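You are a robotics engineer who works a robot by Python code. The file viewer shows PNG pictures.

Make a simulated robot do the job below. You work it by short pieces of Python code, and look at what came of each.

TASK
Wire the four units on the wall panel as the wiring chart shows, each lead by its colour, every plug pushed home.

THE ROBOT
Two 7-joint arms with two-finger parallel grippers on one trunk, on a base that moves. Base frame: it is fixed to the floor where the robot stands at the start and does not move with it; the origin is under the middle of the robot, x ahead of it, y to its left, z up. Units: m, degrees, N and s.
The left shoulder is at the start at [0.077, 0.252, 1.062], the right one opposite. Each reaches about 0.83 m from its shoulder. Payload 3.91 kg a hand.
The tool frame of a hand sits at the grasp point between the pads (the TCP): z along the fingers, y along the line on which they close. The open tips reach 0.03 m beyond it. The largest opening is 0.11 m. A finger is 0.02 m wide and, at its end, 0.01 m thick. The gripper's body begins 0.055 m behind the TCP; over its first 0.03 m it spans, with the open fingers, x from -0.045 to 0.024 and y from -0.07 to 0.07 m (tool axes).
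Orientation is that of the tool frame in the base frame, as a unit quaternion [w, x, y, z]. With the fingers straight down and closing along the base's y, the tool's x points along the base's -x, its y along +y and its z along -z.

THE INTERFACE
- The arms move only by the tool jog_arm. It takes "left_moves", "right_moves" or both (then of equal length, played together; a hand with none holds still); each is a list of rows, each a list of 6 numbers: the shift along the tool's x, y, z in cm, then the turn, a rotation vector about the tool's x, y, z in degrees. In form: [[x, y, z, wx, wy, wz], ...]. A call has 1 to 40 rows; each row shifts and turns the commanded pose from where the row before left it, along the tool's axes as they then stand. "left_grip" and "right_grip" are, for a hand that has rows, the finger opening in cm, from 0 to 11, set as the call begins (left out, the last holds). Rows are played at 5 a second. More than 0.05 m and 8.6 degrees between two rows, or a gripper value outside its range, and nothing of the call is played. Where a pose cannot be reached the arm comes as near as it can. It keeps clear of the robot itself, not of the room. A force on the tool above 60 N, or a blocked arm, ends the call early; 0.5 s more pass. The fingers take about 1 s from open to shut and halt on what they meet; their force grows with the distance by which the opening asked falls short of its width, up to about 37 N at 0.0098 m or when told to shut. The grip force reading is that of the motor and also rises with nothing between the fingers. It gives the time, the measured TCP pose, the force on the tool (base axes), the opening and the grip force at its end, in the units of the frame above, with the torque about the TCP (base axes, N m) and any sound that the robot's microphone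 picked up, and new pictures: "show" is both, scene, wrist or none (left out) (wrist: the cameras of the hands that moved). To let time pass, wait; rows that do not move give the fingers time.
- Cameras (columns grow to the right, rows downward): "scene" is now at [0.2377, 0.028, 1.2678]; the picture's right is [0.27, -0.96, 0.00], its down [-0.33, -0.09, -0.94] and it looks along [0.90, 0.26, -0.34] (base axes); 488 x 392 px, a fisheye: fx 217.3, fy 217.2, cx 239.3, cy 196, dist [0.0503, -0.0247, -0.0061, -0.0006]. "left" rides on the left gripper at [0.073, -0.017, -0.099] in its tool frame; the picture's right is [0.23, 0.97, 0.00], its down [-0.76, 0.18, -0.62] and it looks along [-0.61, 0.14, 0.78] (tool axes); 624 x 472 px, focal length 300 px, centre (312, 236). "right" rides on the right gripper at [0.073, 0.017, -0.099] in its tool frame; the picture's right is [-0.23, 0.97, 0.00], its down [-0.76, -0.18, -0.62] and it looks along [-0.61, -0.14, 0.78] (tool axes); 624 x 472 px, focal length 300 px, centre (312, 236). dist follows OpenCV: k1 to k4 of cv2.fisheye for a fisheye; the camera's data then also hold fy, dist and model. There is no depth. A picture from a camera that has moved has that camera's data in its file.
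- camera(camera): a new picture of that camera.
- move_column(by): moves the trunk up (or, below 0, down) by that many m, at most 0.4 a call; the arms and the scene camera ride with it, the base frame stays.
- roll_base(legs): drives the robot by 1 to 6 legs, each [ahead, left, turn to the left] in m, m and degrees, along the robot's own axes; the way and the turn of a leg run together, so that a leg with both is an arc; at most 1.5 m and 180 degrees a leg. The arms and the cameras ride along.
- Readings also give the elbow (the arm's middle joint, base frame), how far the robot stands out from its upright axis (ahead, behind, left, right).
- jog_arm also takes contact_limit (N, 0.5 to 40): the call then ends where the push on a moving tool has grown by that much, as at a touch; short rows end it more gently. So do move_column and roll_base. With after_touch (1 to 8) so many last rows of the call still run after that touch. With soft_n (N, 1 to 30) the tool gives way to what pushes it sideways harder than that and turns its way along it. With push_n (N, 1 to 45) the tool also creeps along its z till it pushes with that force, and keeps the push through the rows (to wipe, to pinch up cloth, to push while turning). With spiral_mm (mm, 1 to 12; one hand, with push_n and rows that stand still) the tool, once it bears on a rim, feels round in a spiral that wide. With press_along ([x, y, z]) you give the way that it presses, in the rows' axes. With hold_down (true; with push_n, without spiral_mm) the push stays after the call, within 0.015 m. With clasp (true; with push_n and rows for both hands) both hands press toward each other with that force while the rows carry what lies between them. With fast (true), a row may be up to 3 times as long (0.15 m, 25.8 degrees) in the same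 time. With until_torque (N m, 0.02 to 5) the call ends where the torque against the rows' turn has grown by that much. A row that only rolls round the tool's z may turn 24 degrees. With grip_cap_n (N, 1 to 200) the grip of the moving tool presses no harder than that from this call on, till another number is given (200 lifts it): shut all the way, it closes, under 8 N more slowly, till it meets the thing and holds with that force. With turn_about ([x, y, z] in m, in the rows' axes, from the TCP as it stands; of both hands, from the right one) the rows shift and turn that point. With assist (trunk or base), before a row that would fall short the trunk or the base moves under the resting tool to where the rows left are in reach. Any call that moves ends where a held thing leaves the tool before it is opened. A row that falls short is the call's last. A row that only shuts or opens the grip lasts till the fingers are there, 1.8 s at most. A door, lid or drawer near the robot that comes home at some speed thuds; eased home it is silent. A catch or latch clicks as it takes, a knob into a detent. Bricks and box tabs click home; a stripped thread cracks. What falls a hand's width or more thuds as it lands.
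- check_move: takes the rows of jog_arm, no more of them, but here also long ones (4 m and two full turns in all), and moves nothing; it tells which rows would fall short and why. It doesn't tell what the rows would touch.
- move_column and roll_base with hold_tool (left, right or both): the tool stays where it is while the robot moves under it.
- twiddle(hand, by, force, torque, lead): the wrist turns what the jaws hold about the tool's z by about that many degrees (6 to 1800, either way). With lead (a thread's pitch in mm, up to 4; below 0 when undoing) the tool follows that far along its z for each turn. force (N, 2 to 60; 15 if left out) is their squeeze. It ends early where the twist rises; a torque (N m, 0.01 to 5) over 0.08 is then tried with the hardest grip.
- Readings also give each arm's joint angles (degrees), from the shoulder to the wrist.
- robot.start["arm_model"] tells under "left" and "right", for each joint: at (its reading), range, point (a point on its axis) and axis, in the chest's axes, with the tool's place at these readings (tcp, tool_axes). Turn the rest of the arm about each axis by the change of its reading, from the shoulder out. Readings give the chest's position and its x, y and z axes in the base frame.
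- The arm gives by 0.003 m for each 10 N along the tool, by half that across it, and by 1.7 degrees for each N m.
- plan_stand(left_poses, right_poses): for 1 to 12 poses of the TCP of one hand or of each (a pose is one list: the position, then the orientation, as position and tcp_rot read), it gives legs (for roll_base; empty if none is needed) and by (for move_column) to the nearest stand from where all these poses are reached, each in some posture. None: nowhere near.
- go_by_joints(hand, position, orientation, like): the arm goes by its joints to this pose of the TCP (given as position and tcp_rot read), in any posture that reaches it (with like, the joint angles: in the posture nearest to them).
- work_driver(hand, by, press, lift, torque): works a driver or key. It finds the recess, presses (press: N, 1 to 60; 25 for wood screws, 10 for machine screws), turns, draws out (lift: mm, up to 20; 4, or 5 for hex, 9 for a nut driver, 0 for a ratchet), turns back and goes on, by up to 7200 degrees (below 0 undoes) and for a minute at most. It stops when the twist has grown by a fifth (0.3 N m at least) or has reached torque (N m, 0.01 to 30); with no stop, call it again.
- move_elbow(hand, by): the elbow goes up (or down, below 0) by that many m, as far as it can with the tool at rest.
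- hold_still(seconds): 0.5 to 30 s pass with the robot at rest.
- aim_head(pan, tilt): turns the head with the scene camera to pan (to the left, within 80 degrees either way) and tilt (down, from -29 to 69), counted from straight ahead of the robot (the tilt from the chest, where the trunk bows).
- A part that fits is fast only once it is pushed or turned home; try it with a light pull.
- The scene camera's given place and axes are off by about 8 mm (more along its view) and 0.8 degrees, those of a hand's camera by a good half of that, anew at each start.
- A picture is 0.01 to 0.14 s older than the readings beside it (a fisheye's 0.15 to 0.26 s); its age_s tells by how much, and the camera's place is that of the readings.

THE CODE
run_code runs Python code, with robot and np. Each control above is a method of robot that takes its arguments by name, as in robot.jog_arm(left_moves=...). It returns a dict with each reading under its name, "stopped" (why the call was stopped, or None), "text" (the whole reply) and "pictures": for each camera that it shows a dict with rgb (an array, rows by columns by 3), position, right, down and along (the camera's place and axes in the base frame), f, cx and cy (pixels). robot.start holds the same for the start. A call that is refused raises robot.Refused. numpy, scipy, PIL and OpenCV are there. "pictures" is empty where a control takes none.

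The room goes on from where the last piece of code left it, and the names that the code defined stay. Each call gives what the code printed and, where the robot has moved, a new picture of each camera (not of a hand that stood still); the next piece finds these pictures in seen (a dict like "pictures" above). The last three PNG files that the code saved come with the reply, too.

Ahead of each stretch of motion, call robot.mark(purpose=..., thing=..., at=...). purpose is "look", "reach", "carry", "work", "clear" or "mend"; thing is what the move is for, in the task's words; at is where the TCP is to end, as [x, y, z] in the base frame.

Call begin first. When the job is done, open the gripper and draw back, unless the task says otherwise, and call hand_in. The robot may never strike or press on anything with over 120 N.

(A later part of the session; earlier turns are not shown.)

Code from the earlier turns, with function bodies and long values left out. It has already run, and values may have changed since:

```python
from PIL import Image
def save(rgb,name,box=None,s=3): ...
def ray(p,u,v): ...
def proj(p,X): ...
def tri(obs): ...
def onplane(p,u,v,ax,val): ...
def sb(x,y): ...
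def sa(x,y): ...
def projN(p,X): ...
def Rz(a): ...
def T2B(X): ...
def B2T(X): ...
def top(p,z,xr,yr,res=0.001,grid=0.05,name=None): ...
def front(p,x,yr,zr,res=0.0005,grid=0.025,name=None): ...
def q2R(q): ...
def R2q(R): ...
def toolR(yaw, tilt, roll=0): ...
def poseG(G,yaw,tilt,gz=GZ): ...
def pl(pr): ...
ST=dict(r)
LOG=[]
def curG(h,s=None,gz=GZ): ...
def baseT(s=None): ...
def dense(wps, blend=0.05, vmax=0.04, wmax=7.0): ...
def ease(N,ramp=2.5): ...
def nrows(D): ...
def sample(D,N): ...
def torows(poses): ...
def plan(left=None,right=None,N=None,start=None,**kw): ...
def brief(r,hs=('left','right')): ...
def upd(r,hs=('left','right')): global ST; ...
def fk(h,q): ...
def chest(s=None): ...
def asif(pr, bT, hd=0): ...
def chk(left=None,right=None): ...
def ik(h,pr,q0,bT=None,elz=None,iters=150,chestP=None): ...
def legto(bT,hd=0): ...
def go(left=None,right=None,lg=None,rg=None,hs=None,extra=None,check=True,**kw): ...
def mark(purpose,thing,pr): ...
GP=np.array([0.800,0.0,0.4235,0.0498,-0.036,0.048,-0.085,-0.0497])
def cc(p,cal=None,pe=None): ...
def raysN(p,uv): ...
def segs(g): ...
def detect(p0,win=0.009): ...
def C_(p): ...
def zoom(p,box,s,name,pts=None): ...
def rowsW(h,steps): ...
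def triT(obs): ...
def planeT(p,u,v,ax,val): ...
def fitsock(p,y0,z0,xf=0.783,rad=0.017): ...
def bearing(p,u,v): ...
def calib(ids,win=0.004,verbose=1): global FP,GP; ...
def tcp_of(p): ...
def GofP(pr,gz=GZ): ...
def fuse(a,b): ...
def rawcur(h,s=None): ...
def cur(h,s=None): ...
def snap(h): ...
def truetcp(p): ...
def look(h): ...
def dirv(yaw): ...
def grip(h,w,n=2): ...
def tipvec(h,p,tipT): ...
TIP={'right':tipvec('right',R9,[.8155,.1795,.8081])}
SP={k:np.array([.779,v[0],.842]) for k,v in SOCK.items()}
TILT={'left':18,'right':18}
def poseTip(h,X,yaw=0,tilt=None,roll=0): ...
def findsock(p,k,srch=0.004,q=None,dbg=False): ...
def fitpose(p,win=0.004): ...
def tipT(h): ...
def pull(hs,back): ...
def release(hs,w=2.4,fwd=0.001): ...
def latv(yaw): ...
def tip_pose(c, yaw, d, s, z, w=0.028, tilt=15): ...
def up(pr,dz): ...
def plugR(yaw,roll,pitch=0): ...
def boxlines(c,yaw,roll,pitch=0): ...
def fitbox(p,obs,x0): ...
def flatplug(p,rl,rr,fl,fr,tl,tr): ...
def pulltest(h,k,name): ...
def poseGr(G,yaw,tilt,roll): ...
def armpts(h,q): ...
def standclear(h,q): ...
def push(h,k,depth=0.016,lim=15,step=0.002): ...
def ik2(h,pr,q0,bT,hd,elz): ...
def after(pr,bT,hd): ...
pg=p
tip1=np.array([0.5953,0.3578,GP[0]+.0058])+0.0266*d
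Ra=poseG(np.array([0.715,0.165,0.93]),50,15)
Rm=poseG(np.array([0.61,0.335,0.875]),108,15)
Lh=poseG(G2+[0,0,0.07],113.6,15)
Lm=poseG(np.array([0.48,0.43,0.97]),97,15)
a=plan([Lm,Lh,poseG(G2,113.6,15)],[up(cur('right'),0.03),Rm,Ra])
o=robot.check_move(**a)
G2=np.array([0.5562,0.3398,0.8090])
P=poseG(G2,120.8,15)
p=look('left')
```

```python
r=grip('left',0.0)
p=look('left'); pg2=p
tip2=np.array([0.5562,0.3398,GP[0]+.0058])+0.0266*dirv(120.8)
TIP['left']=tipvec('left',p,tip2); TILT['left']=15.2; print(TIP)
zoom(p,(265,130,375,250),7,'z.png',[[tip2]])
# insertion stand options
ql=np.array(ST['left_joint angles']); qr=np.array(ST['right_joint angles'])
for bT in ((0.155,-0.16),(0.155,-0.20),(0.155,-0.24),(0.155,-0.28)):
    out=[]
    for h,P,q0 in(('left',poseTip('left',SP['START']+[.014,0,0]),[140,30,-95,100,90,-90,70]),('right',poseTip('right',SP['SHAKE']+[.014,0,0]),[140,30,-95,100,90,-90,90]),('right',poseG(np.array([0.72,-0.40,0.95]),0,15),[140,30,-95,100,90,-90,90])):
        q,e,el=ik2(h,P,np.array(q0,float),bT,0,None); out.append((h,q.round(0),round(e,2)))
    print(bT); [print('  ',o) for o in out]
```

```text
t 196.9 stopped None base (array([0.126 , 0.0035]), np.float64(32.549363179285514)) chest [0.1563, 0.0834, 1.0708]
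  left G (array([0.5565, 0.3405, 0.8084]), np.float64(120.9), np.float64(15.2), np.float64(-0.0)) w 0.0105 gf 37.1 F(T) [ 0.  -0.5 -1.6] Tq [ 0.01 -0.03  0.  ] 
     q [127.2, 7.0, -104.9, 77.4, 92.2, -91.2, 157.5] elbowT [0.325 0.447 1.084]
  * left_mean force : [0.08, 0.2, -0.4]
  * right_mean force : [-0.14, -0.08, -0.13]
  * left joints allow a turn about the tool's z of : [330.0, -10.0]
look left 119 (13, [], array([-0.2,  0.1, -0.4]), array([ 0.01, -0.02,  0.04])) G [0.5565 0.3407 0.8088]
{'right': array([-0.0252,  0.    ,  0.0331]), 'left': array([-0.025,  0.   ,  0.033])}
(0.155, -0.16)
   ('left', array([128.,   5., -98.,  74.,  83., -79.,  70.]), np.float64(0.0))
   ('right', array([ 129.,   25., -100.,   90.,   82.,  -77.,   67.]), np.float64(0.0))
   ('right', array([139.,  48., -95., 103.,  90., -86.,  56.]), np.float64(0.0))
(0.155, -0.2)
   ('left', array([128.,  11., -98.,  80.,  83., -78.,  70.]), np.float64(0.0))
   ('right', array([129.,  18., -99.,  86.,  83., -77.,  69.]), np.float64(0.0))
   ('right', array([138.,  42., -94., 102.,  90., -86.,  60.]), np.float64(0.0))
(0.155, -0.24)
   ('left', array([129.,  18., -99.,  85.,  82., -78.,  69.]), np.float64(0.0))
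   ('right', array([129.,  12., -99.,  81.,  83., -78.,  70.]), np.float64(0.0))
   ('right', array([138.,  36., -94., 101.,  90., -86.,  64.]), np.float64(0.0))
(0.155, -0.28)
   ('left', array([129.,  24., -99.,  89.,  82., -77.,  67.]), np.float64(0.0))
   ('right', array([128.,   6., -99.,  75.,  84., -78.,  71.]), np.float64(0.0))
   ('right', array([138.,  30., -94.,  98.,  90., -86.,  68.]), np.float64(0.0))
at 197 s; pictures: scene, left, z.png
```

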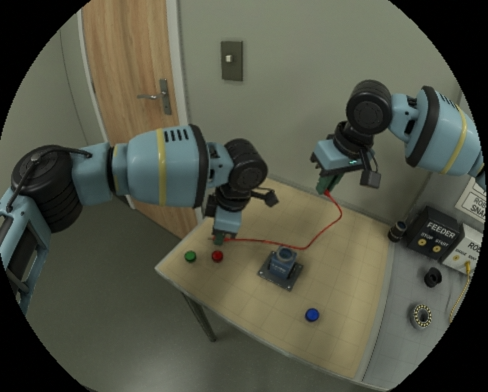

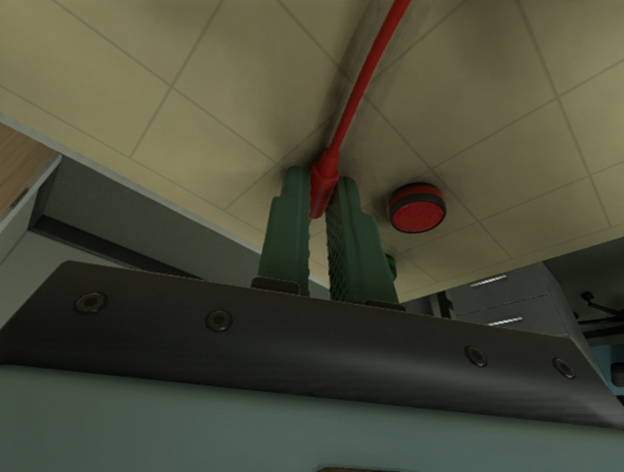

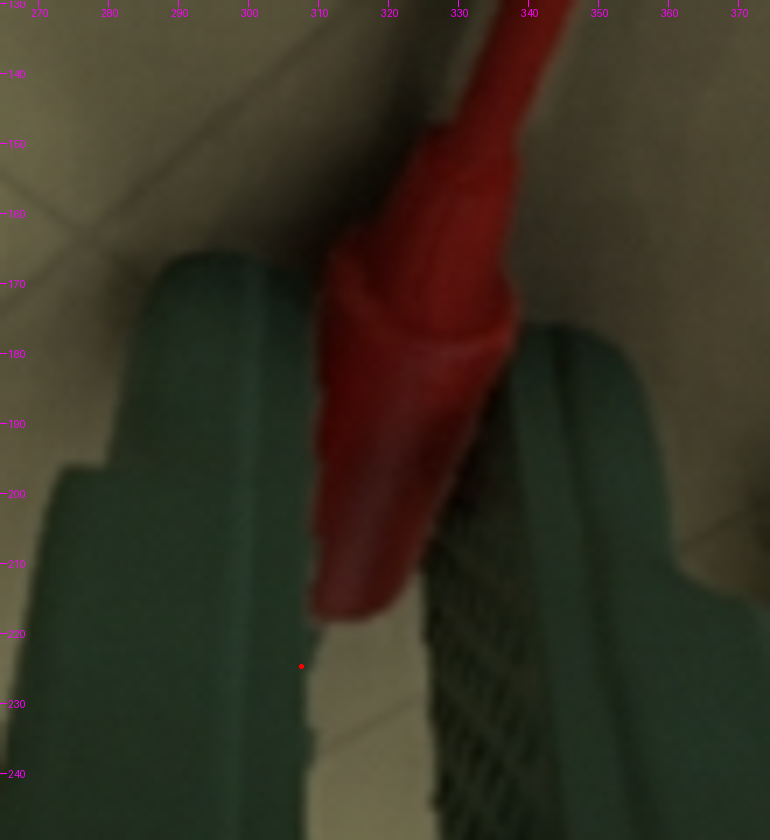

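```python
bI=(0.155,-0.22)
Lc=asif(poseG(np.array([0.70,-0.182,1.05]),0,15.2),bI,0)
Rc=asif(poseG(np.array([0.70,-0.39,1.05]),0,15.2),bI,0)
print(GofP(Lc),GofP(Rc))
gl=GofP(cur('left')); gr=GofP(cur('right'))
L1=poseG(gl+[0,0,0.04],120,15.2); L2=poseG(np.array([0.568,0.335,0.96]),90,15.2)
R1=poseG(gr+[-0.003,0,0.04],48,15.2); R2=poseG(np.array([0.70,0.157,1.02]),40,15.2)
mark('carry','red lead',Lc)
r=go(left=[L1,L2,Lc],right=[R1,R2,Rc])
```

```text
[0.5649 0.3288 1.05  ] [0.6769 0.1535 1.05  ]
rows 16
t 200.5 stopped None base (array([0.126 , 0.0035]), np.float64(32.549363179285514)) chest [0.1555, 0.0832, 1.0743]
  left G (array([0.566 , 0.3298, 1.0496]), np.float64(33.1), np.float64(15.4), np.float64(-0.3)) w 0.0105 gf 37.1 F(T) [0.3 1.  0.6] Tq [ 0.01  0.04 -0.01] 
     q [144.0, 16.3, -85.6, 87.0, 96.0, -96.3, 71.6] elbowT [0.269 0.472 1.187]
  right G (array([0.677 , 0.1541, 1.0496]), np.float64(32.6), np.float64(15.2), np.float64(0.1)) w 0.0108 gf 37.1 F(T) [-0.1  0.6 -0.8] Tq [-0.02  0.02  0.02] 
     q [150.5, 36.5, -94.4, 98.1, 100.9, -91.9, 61.6] elbowT [ 0.629 -0.179  1.197]
  * left joints allow a turn about the tool's z of : [240.0, -100.0]
  * right joints allow a turn about the tool's z of : [110.0, -230.0]
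at 201 s; pictures: scene, right, left
```

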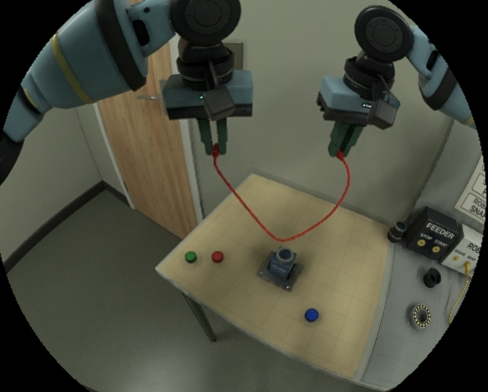

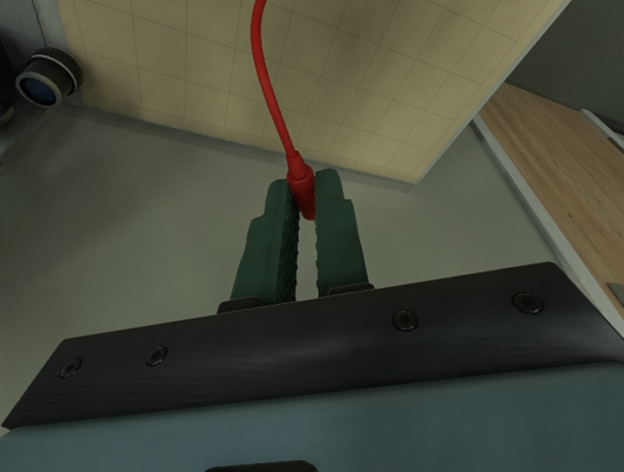

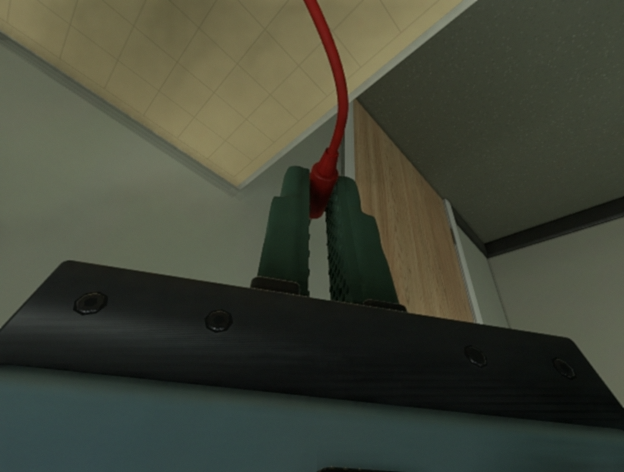

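```python
pa=after(rawcur('left'),bI,0); print(GofP(pa),legto(bI,0))
mark('carry','red lead',pa)
r=robot.roll_base(legs=[legto(bI,0)]); upd(r)
p=look('scene'); zoom(p,(0,0,488,392),2,'s.png')
pl=look('left'); pr_=look('right')
```

```text
[ 0.7015 -0.1817  1.0496] [-0.03528064551279142, -0.22573844297750006, -32.549363179285514]
t 203.2 stopped None base (array([ 0.1533, -0.2244]), np.float64(0.1493631792855119)) chest [0.2649, -0.1498, 1.0742]
  left G (array([ 0.7003, -0.1818,  1.0515]), np.float64(0.4), np.float64(15.4), np.float64(-0.2)) w 0.0105 gf 37.1 F(T) [ 0.   1.1 -0.7] Tq [ 0.01 -0.02  0.01] 
     q [144.0, 16.3, -85.6, 87.0, 95.9, -96.3, 71.7] elbowT [0.534 0.099 1.186]
  right G (array([ 0.6981, -0.3889,  1.0494]), np.float64(-0.2), np.float64(15.1), np.float64(0.0)) w 0.0108 gf 36.6 F(T) [ 0.5 -0.7 -0.1] Tq [ 0.    0.01 -0.02] 
     q [150.5, 36.5, -94.4, 98.2, 100.9, -91.9, 61.6] elbowT [ 0.479 -0.647  1.196]
look left 121 (39, ['SERVER'], array([-0.2, -0.7,  0.8]), array([-0.  , -0.06,  0.01])) G [ 0.7005 -0.183   1.05  ]
look right 122 (14, [], array([-0.2,  0.4,  0.8]), array([-0.04, -0.02,  0.02])) G [ 0.6998 -0.3904  1.0493]
at 203 s; pictures: scene, right, left, s.png
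```

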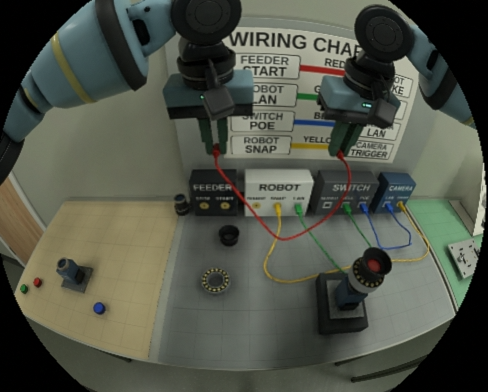

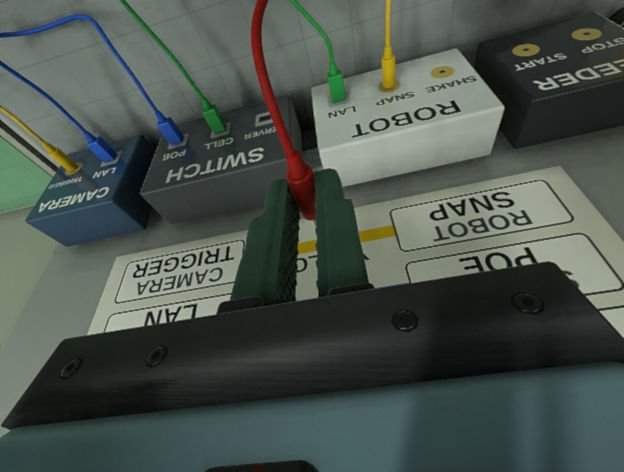

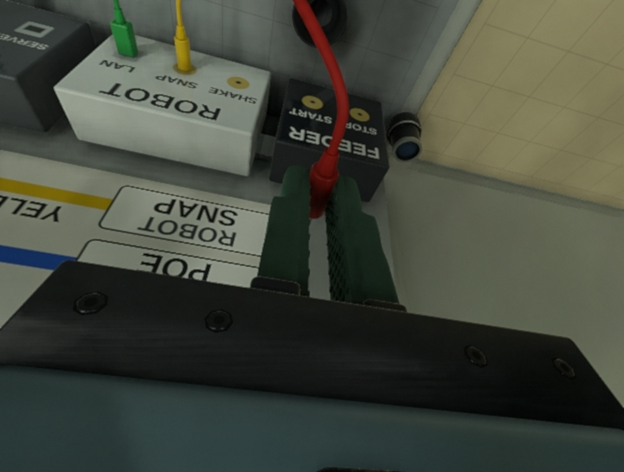

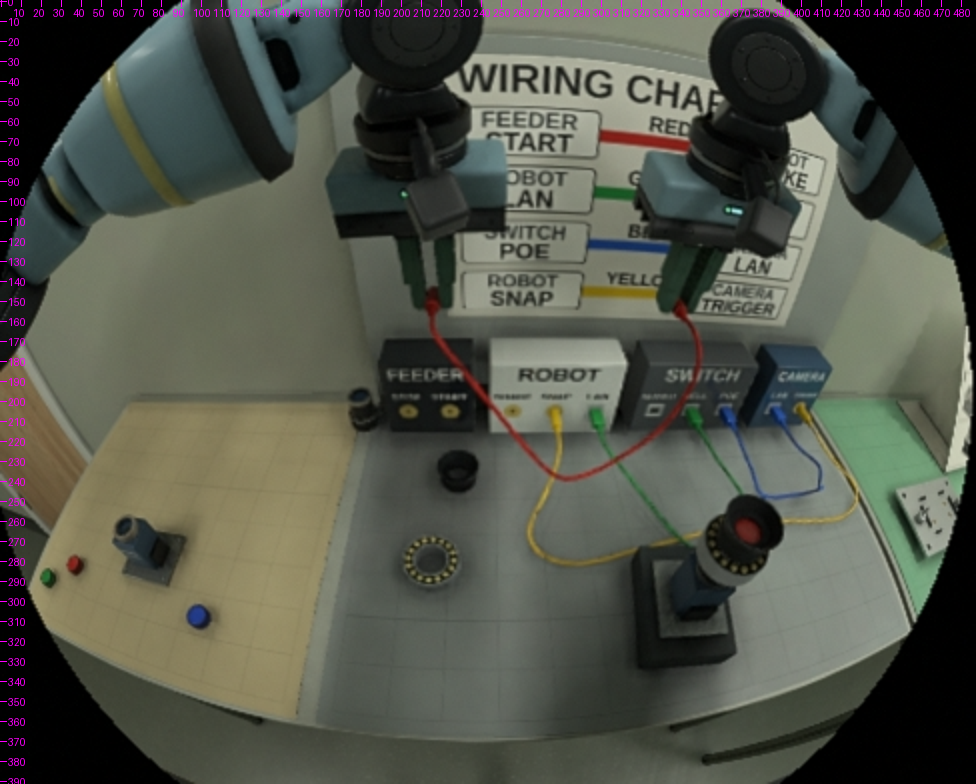

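```python
P=poseTip('left',SP['START']-[.007,0,0])
V=poseTip('left',SP['START']+[-.018,0,0.02])
Rw=poseG(np.array([0.712,-0.388,0.995]),0,15.2)
mark('carry','red lead, plug into FEEDER START',P)
r=go(left=[V,P+(0.5,)],right=[Rw])
p=look('left'); print('tip-socket',tipT('left')-SP['START'])
zoom(p,(230,120,400,290),5,'z.png',[[SP['START']],[tipT('left')]])
```

```text
rows 9
t 205.6 stopped None base (array([ 0.1533, -0.2248]), np.float64(0.1493631792855119)) chest [0.265, -0.1502, 1.0739]
  left G (array([ 0.7397, -0.1819,  0.8507]), np.float64(0.3), np.float64(15.5), np.float64(-0.2)) w 0.0105 gf 36.9 F(T) [-0.5 -0.6 -0.3] Tq [ 0.01 -0.    0.02] 
     q [126.6, 16.6, -96.5, 88.5, 79.5, -80.0, 73.8] elbowT [0.555 0.098 1.087]
  right G (array([ 0.7112, -0.3881,  0.9939]), np.float64(-0.0), np.float64(15.1), np.float64(0.1)) w 0.0108 gf 36.6 F(T) [ 0.6  0.2 -0.5] Tq [ 0.01 -0.02  0.  ] 
     q [145.0, 37.1, -96.3, 100.4, 95.7, -87.2, 63.1] elbowT [ 0.489 -0.649  1.171]
  * left joints allow a turn about the tool's z of : [240.0, -100.0]
  * right joints allow a turn about the tool's z of : [110.0, -230.0]
look left 123 (15, ['SHAKE'], array([-0.3,  0. , -0.5]), array([-0.01, -0.02, -0.03])) G [ 0.7385 -0.1828  0.8515]
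tip-socket [-0.0068 -0.0005 -0.0011]
at 206 s; pictures: scene, right, left, z.png
```

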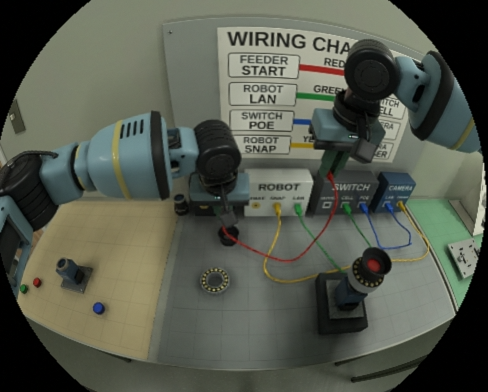

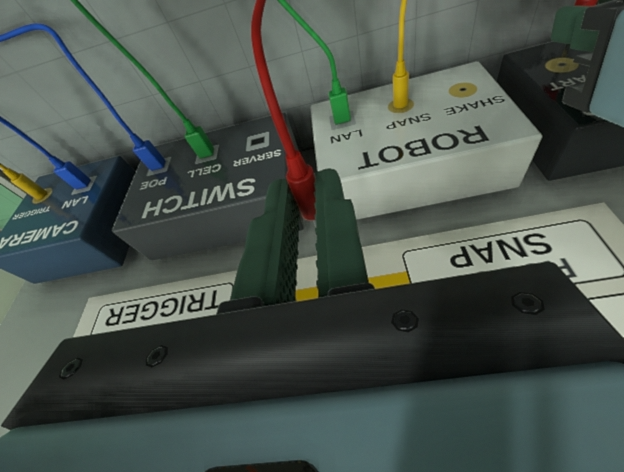

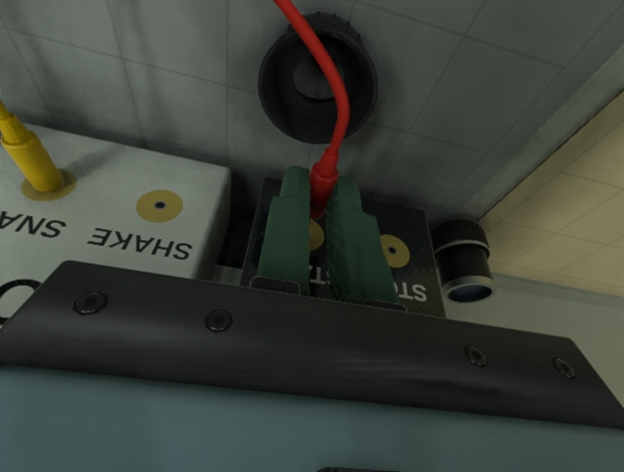

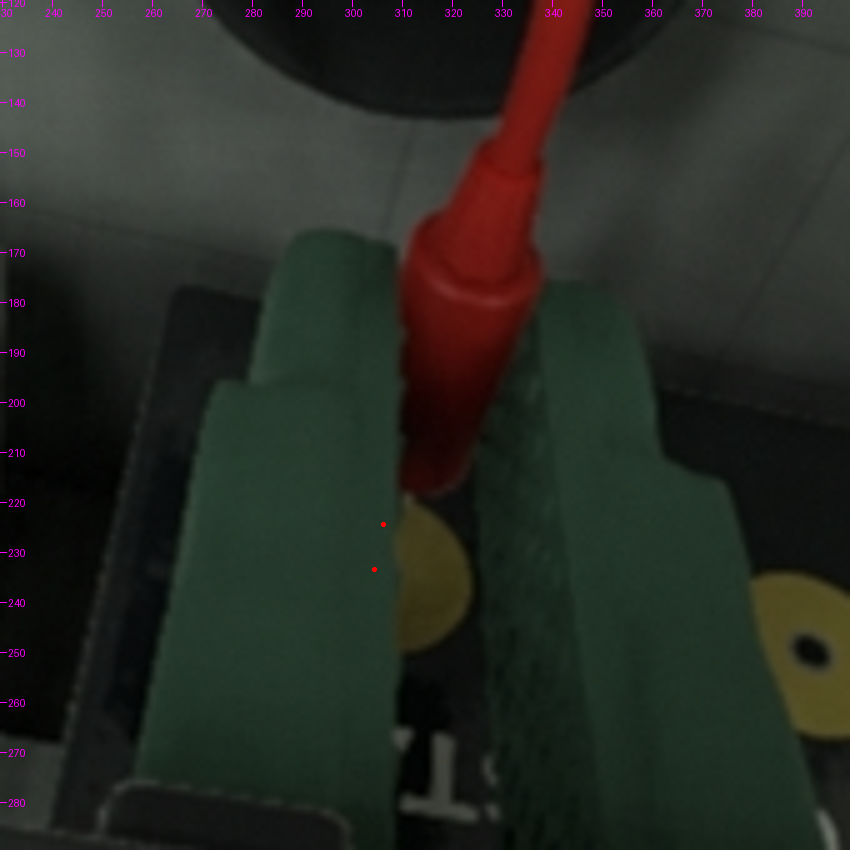

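```python
mark('work','red lead, push plug home in FEEDER START',poseTip('left',SP['START']+[.014,0,0]))
p=push('left','START',depth=0.017)
print(ST.get('heard'),ST['stopped'])
zoom(p,(230,120,400,290),5,'z.png',[[SP['START']],[tipT('left')]])
```

```text
t 208.6 stopped None base (array([ 0.1534, -0.2249]), np.float64(0.1493631792855119)) chest [0.2646, -0.1503, 1.0739]
  left G (array([ 0.7588, -0.1818,  0.8534]), np.float64(0.1), np.float64(14.5), np.float64(0.2)) w 0.0105 gf 37.2 F(T) [-8.5 -0.5 -3.4] Tq [-0.    0.34 -0.02] 
     q [126.0, 14.7, -95.7, 82.0, 80.9, -80.5, 68.5] elbowT [0.559 0.088 1.082]
  * left joints allow a turn about the tool's z of : [240.0, -100.0]
  * heard : snap
look left 124 (8, ['STOP', 'SHAKE'], array([-0.4, -0.1,  0.5]), array([-0.01, -0.04, -0.03])) G [ 0.7582 -0.182   0.8527]
tip-socket [ 0.013   0.0002 -0.0004]
snap None
at 209 s; pictures: scene, left, z.png
```

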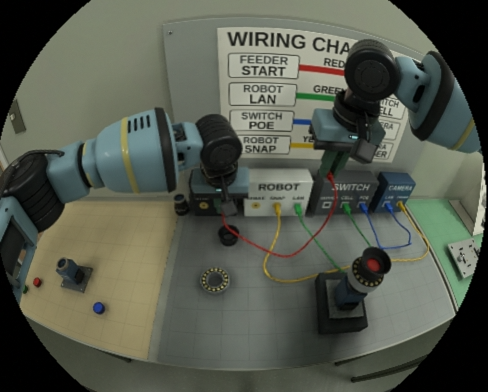

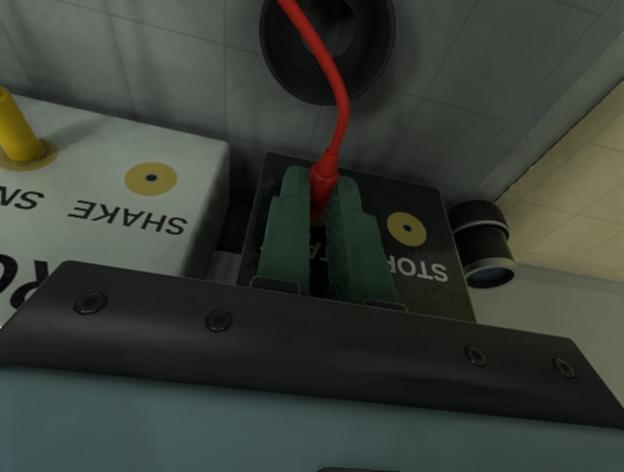

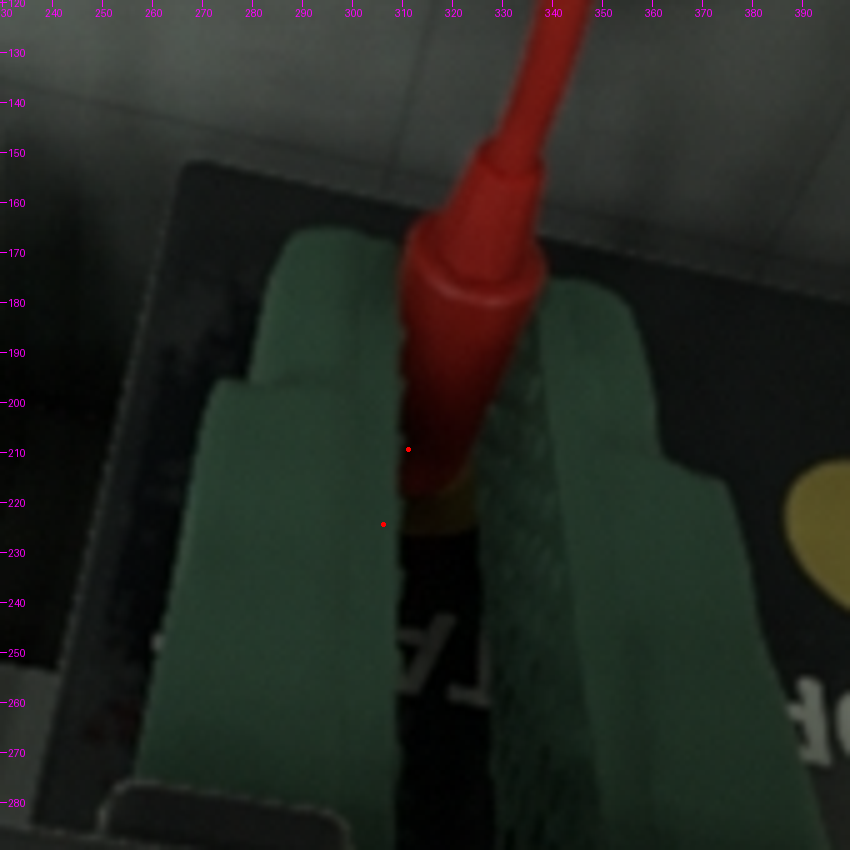

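```python
p=pulltest('left','START','red plug in FEEDER START')
print(ST.get('heard'))
```

```text
t 209.9 stopped None base (array([ 0.1534, -0.2248]), np.float64(0.1493631792855119)) chest [0.2651, -0.1494, 1.0751]
  left G (array([ 0.7588, -0.1818,  0.8531]), np.float64(0.1), np.float64(15.1), np.float64(0.2)) w 0.0105 gf 37.0 F(T) [ 1.6 -1.3 -5.3] Tq [-0.02  0.07 -0.01] 
     q [126.3, 14.9, -96.7, 83.0, 80.4, -79.5, 69.6] elbowT [0.554 0.087 1.087]
  * left_mean force : [2.53, -1.19, -4.54]
  * right_mean force : [0.02, 0.08, -0.25]
  * left joints allow a turn about the tool's z of : [240.0, -100.0]
left mean F(T) [ 2.08 -1.87 -4.54]
look left 125 (8, ['STOP', 'SHAKE'], array([ 0.3, -1. ,  0.6]), array([ 0.  , -0.03, -0.04])) G [ 0.7583 -0.182   0.8524]
[ 0.0131  0.0002 -0.0003]
None
at 210 s; pictures: scene
```

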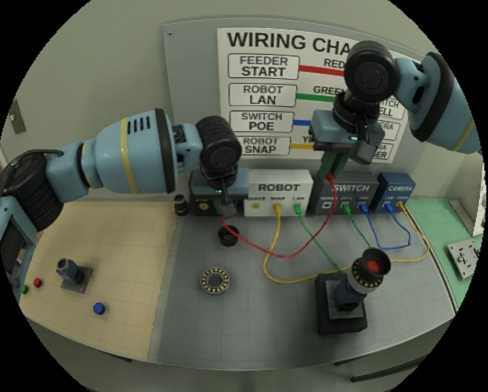

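```python
gl=GofP(cur('left'))
Lend=poseG(np.array([0.62,0.02,1.0]),0,15)
mark('clear','red lead, plug in FEEDER START',Lend)
release(['left'],2.4,0.001)
L1=poseG(gl+[-0.006,0,0.04],0,15); L2=poseG(np.array([0.70,-0.12,0.95]),0,15)
P=poseTip('right',SP['SHAKE']-[.007,0,0])
V0=poseTip('right',np.array([0.742,-0.31,0.96]))
V=poseTip('right',SP['SHAKE']+[-.018,0,0.022])
mark('carry','red lead, plug into ROBOT SHAKE',P)
r=go(left=[L1,L2,Lend],right=[V0,V,P+(0.5,)],N=14)
p=look('right'); print('tip-socket',tipT('right')-SP['SHAKE'])
zoom(p,(230,120,400,290),5,'z.png',[[SP['SHAKE']],[tipT('right')]])
```

```text
t 210.4 stopped None base (array([ 0.1532, -0.2247]), np.float64(0.1493631792855119)) chest [0.265, -0.1494, 1.0764]
  left G (array([ 0.757 , -0.1817,  0.8556]), np.float64(0.1), np.float64(15.1), np.float64(0.1)) w 0.0237 gf 0.0 F(T) [ 0.6 -0.2  0.6] Tq [-0.01 -0.02 -0.01] 
     q [126.5, 15.0, -96.6, 83.0, 80.6, -79.7, 69.6] elbowT [0.559 0.088 1.087]
  * left joints allow a turn about the tool's z of : [240.0, -100.0]
rows 14
t 213.7 stopped None base (array([ 0.1533, -0.2249]), np.float64(0.1493631792855119)) chest [0.266, -0.1502, 1.0764]
  left G (array([0.6211, 0.0204, 0.9973]), np.float64(0.1), np.float64(15.1), np.float64(0.1)) w 0.0237 gf 0.0 F(T) [0.3 0.7 0.4] Tq [-0.04  0.02  0.02] 
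     q [142.2, 55.4, -86.6, 121.7, 96.2, -95.0, 66.7] elbowT [0.43  0.289 1.14 ]
  right G (array([ 0.7374, -0.2586,  0.8542]), np.float64(0.3), np.float64(15.1), np.float64(0.2)) w 0.0108 gf 37.1 F(T) [-1.1  0.9 -0.3] Tq [-0.03  0.02 -0.03] 
     q [131.4, 16.1, -103.1, 88.6, 84.5, -75.0, 73.6] elbowT [ 0.552 -0.535  1.112]
  * left joints allow a turn about the tool's z of : [240.0, -100.0]
  * right joints allow a turn about the tool's z of : [100.0, -240.0]
look right 126 (6, ['STOP', 'SERVER'], array([ 0.4, -0.3,  1.3]), array([-0.02, -0.06,  0.01])) G [ 0.7381 -0.2595  0.8525]
tip-socket [-0.0069 -0.0003 -0.0004]
at 214 s; pictures: scene, right, left, z.png
```

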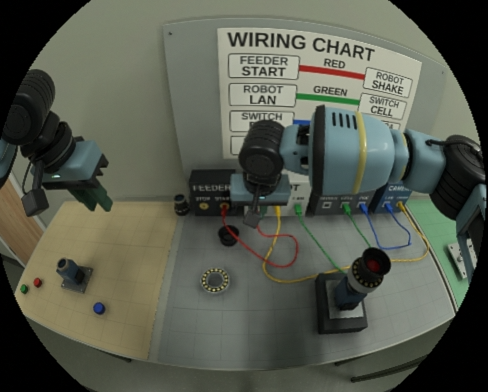

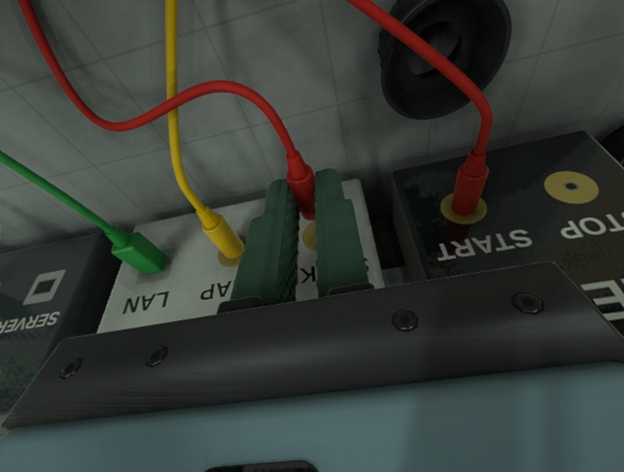

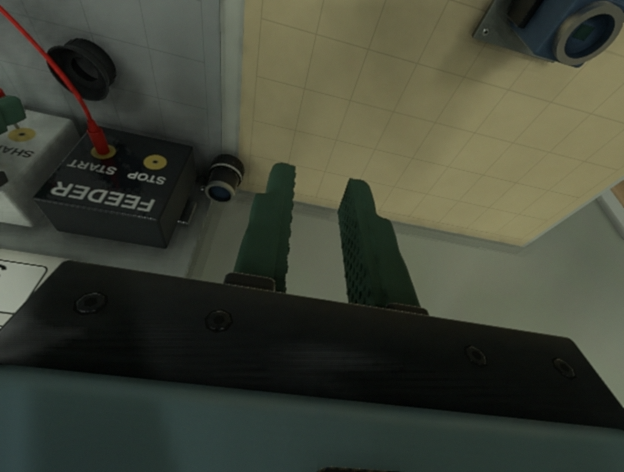

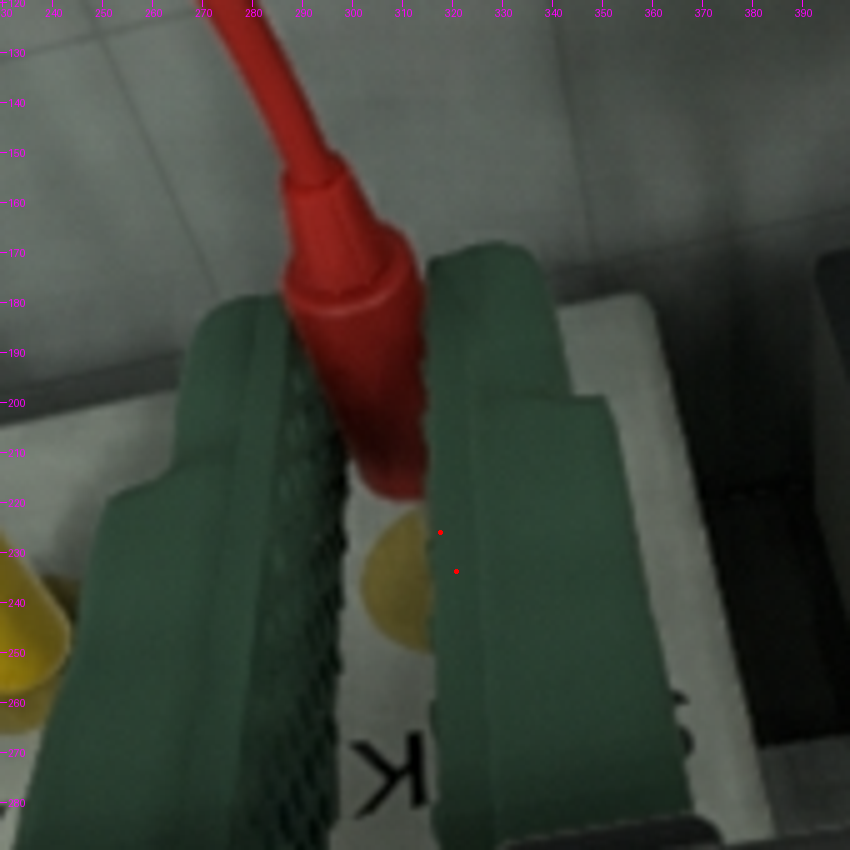

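```python
mark('work','red lead, push plug home in ROBOT SHAKE',poseTip('right',SP['SHAKE']+[.014,0,0]))
p=push('right','SHAKE',depth=0.017)
print(ST.get('heard'),ST['stopped'])
zoom(p,(230,120,400,290),5,'z.png',[[SP['SHAKE']],[tipT('right')]])
```

```text
t 216.6 stopped None base (array([ 0.1533, -0.2249]), np.float64(0.1493631792855119)) chest [0.2636, -0.1494, 1.0763]
  right G (array([ 0.7589, -0.2606,  0.8532]), np.float64(0.1), np.float64(14.3), np.float64(-0.1)) w 0.0108 gf 36.6 F(T) [-10.2  -0.7  -2.1] Tq [-0.03  0.28 -0.07] 
     q [130.2, 14.2, -102.3, 81.8, 85.9, -75.6, 68.5] elbowT [ 0.553 -0.525  1.103]
  * right joints allow a turn about the tool's z of : [100.0, -240.0]
  * heard : snap
look right 127 (4, ['STOP'], array([ 0. ,  0.1, -0.1]), array([-0.01,  0.01, -0.02])) G [ 0.7587 -0.2593  0.8529]
tip-socket [ 0.0137 -0.0001 -0.0004]
snap None
at 217 s; pictures: scene, right, z.png
```

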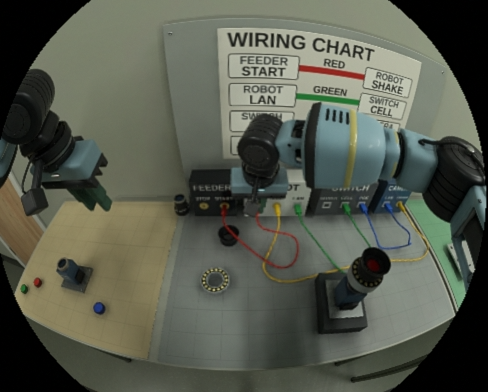

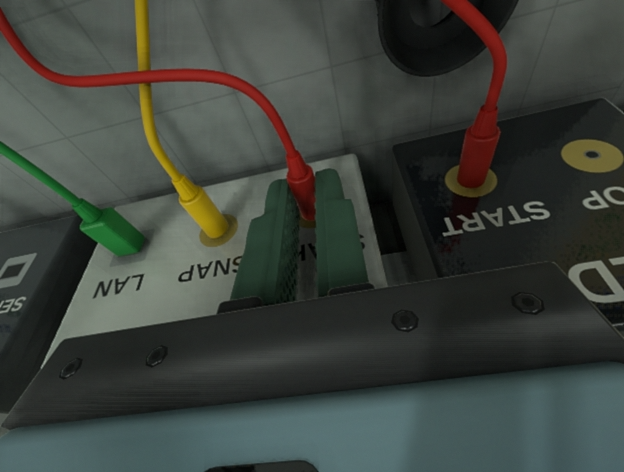

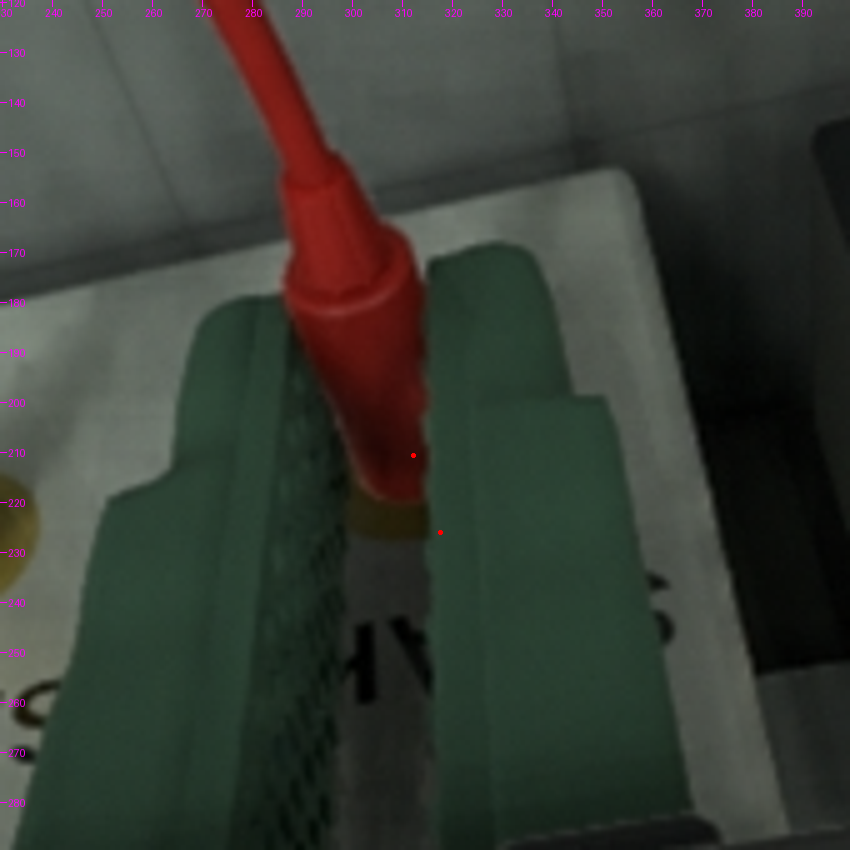

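```python
p=pulltest('right','SHAKE','red plug in ROBOT SHAKE')
print(ST.get('heard'))
```

```text
t 217.9 stopped None base (array([ 0.1534, -0.2248]), np.float64(0.1493631792855119)) chest [0.2662, -0.149, 1.0764]
  right G (array([ 0.7588, -0.2606,  0.8529]), np.float64(0.3), np.float64(15.1), np.float64(0.1)) w 0.0108 gf 36.9 F(T) [ 2.7  1.7 -2. ] Tq [0.04 0.05 0.02] 
     q [130.7, 14.5, -103.3, 83.1, 85.5, -74.3, 69.7] elbowT [ 0.553 -0.528  1.11 ]
  * left_mean force : [0.08, -0.02, -0.1]
  * right_mean force : [1.95, 1.68, -2.56]
  * right joints allow a turn about the tool's z of : [100.0, -240.0]
right mean F(T) [ 2.35  1.05 -2.56]
look right 128 (4, ['STOP'], array([0.9, 0. , 0.1]), array([0.01, 0.  , 0.05])) G [ 0.7587 -0.2594  0.8526]
[ 0.0136 -0.0002 -0.0003]
None
at 218 s; pictures: scene
```

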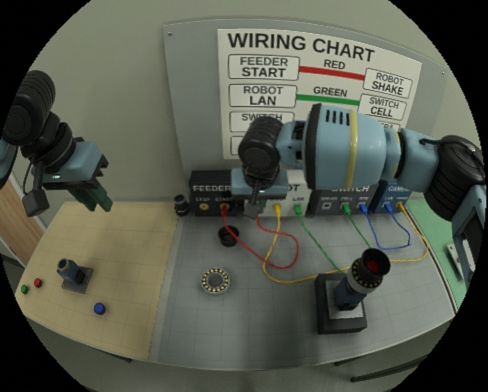

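```python
gr=GofP(cur('right'))
Rend=poseG(np.array([0.66,-0.45,1.06]),0,15)
mark('clear','red lead, plug in ROBOT SHAKE',Rend)
release(['right'],2.4,0.001)
R1=poseG(gr+[-0.006,0,0.04],0,15); R2=poseG(np.array([0.715,-0.31,0.98]),0,15)
r=go(right=[R1,R2,Rend])
print(standclear('right',ST['right_joint angles']))
ps=look('scene'); pr_=look('right'); pl=look('left')
zoom(ps,(165,160,435,345),4,'s.png')
Image.fromarray(np.asarray(pr_['rgb']).astype(np.uint8)).rotate(180).crop((0,236,624,472)).resize((1560,590),Image.BICUBIC).save('r.png')
Image.fromarray(np.asarray(pl['rgb']).astype(np.uint8)).rotate(180).crop((374,222,624,472)).resize((1000,1000),Image.BICUBIC).save('l.png')
```

```text
t 218.6 stopped None base (array([ 0.1533, -0.2249]), np.float64(0.1493631792855119)) chest [0.2658, -0.1492, 1.0765]
  right G (array([ 0.7596, -0.2592,  0.8536]), np.float64(0.3), np.float64(15.1), np.float64(0.1)) w 0.0239 gf 0.0 F(T) [ 0.1 -0.4 -0.2] Tq [ 0.01  0.01 -0.01] 
     q [130.7, 14.5, -103.3, 82.9, 85.5, -74.4, 69.6] elbowT [ 0.553 -0.528  1.11 ]
  * right joints allow a turn about the tool's z of : [100.0, -240.0]
rows 11
t 221.1 stopped None base (array([ 0.1533, -0.2248]), np.float64(0.1493631792855119)) chest [0.2651, -0.1487, 1.0739]
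  right G (array([ 0.6596, -0.4484,  1.0616]), np.float64(-0.2), np.float64(14.8), np.float64(-0.2)) w 0.0239 gf 0.1 F(T) [ 0.4 -0.   0.7] Tq [-0.01 -0.03  0.01] 
     q [152.8, 47.5, -92.2, 106.9, 102.7, -96.1, 59.9] elbowT [ 0.445 -0.698  1.187]
  * right joints allow a turn about the tool's z of : [110.0, -230.0]
0.25
look right 130 (22, ['SERVER'], array([ 0.3, -0.3,  0.1]), array([ 0.  ,  0.03, -0.05])) G [ 0.6597 -0.4488  1.0615]
look left 131 (79, ['STOP'], array([-0.6,  0.2,  0.4]), array([-0.03,  0.  ,  0.04])) G [0.6203 0.0209 0.9982]
at 221 s; pictures: scene, right, s.png, r.png, l.png
```

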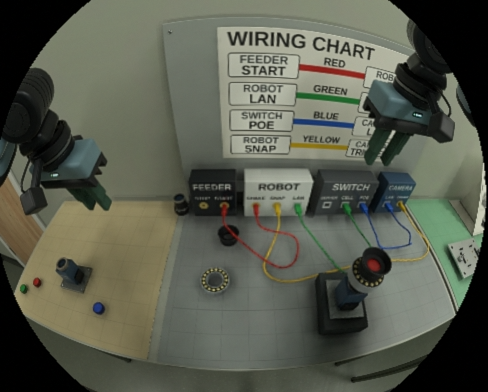

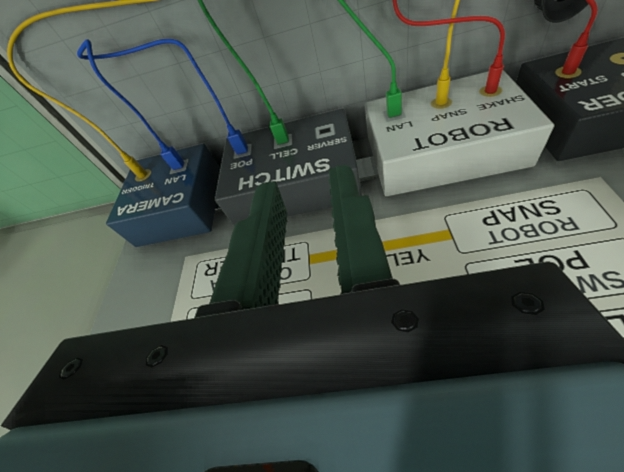

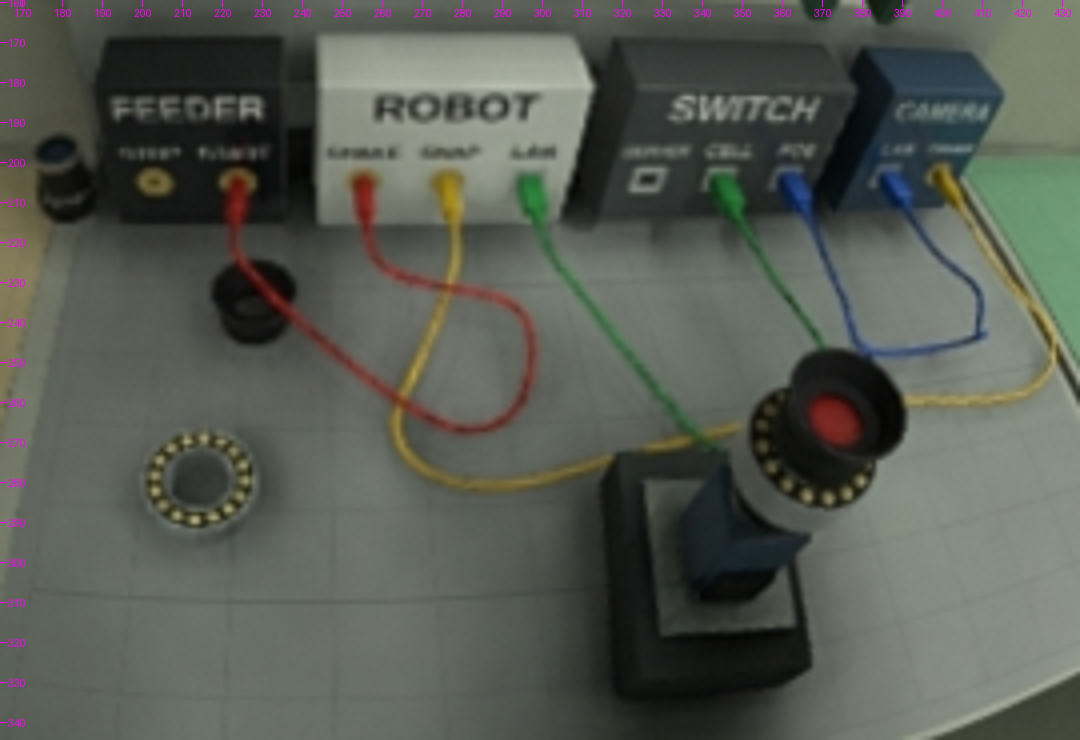

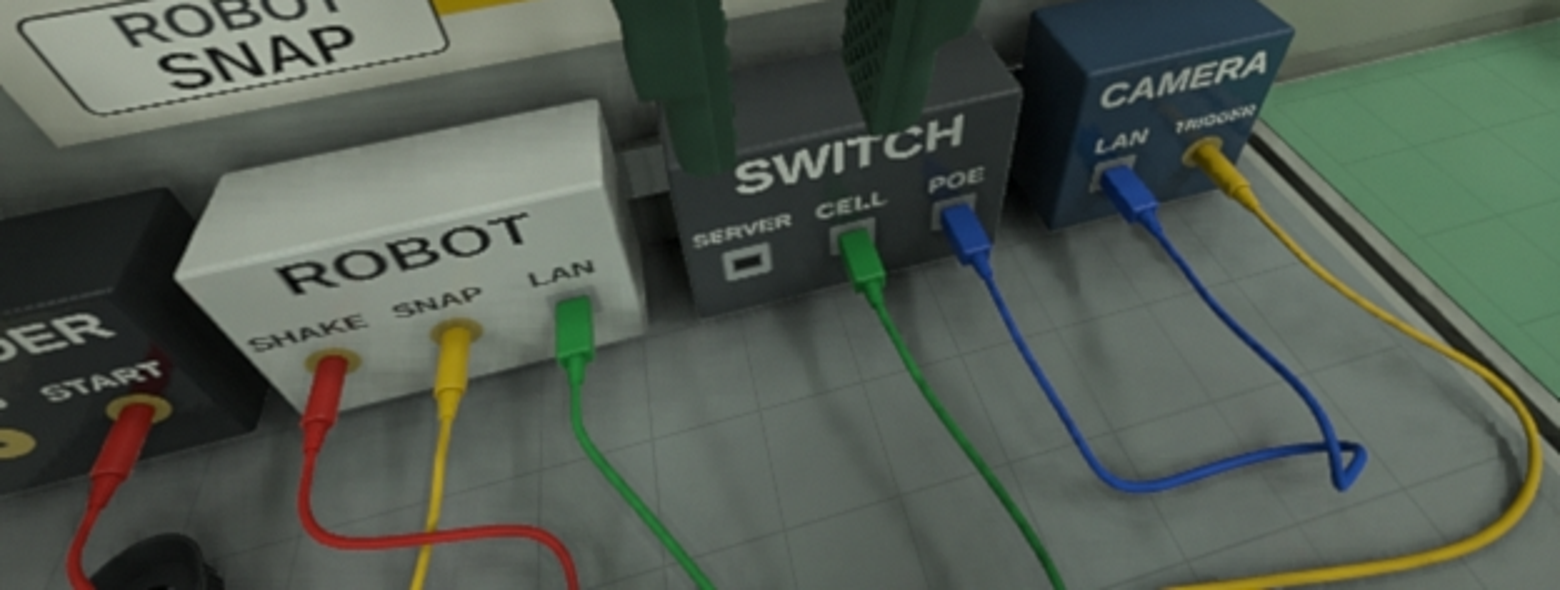

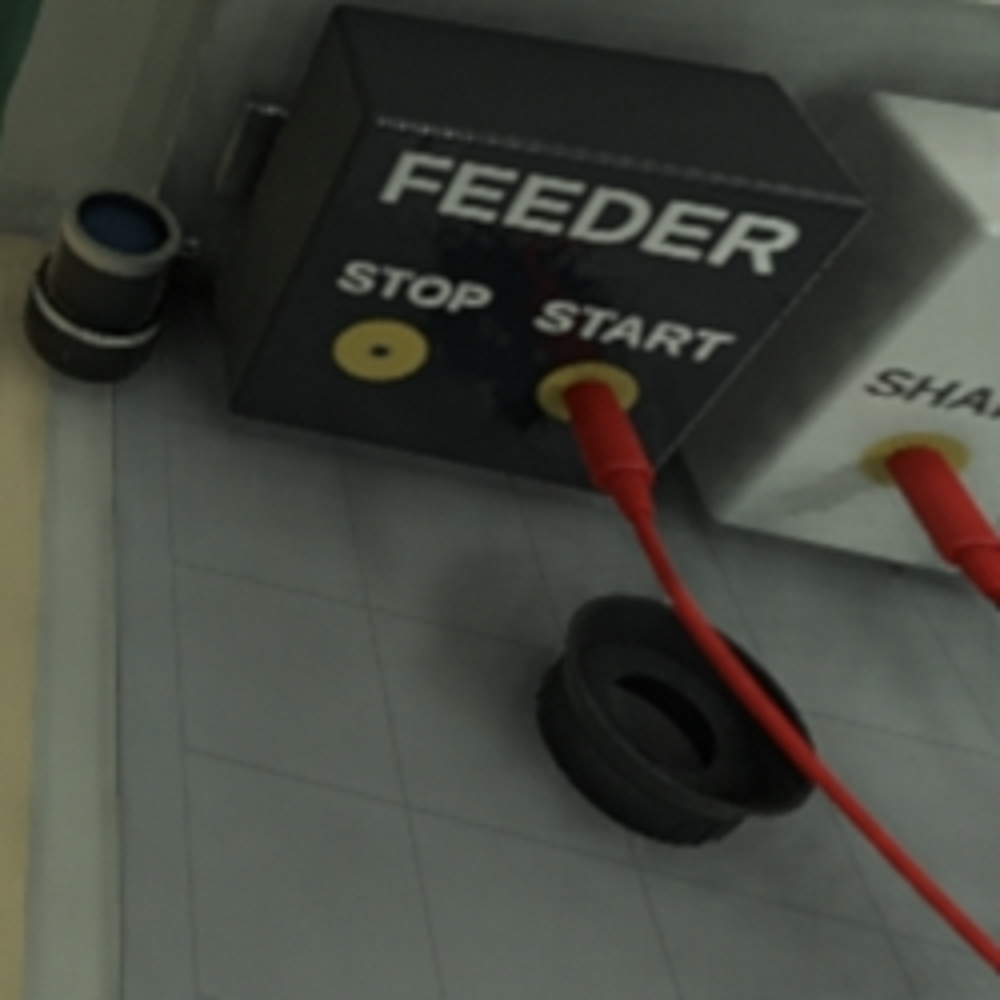

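```python
a=top(C_(LOG[5]),GP[0]+.012,(0.42,0.84),(-0.62,0.42),0.001,0.1); b=top(C_(ps),GP[0]+.012,(0.42,0.84),(-0.62,0.42),0.001,0.1)
im=Image.new('RGB',(a.width,a.height*2)); im.paste(a,(0,0)); im.paste(b,(0,a.height)); im.save('t.png')
```

```text
at 221 s; pictures: t.png
```

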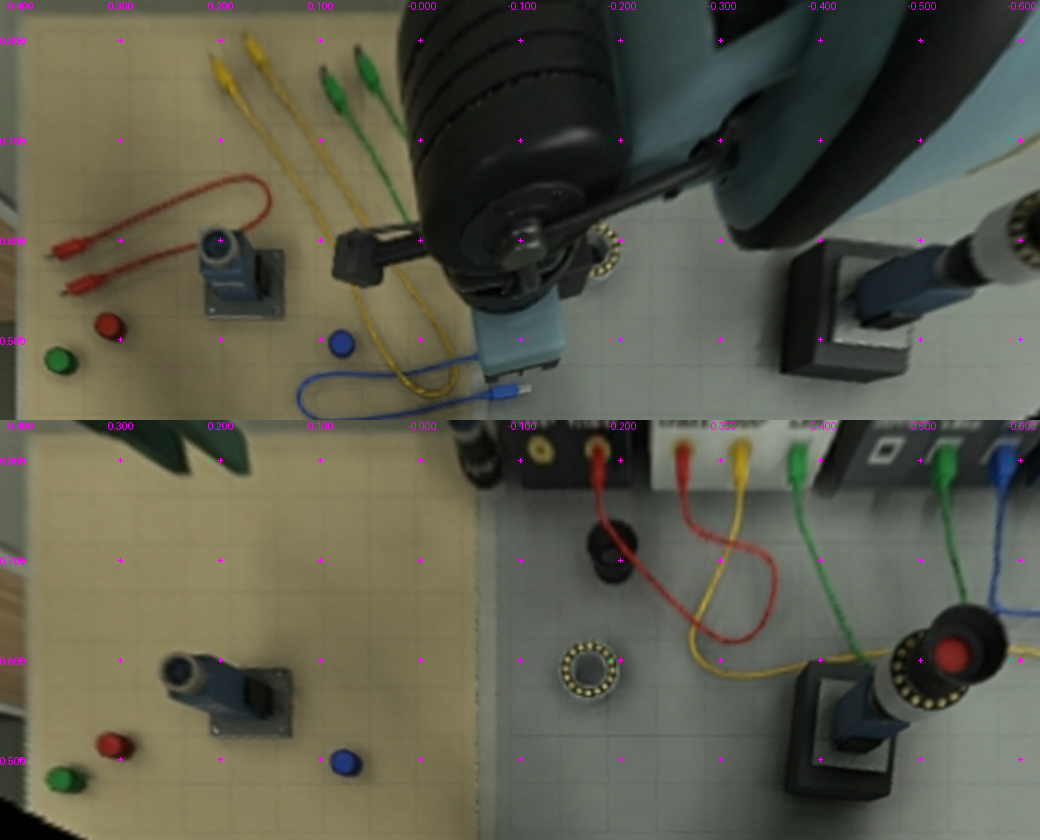

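Request:
hand_in()

```text
Handed in.
```

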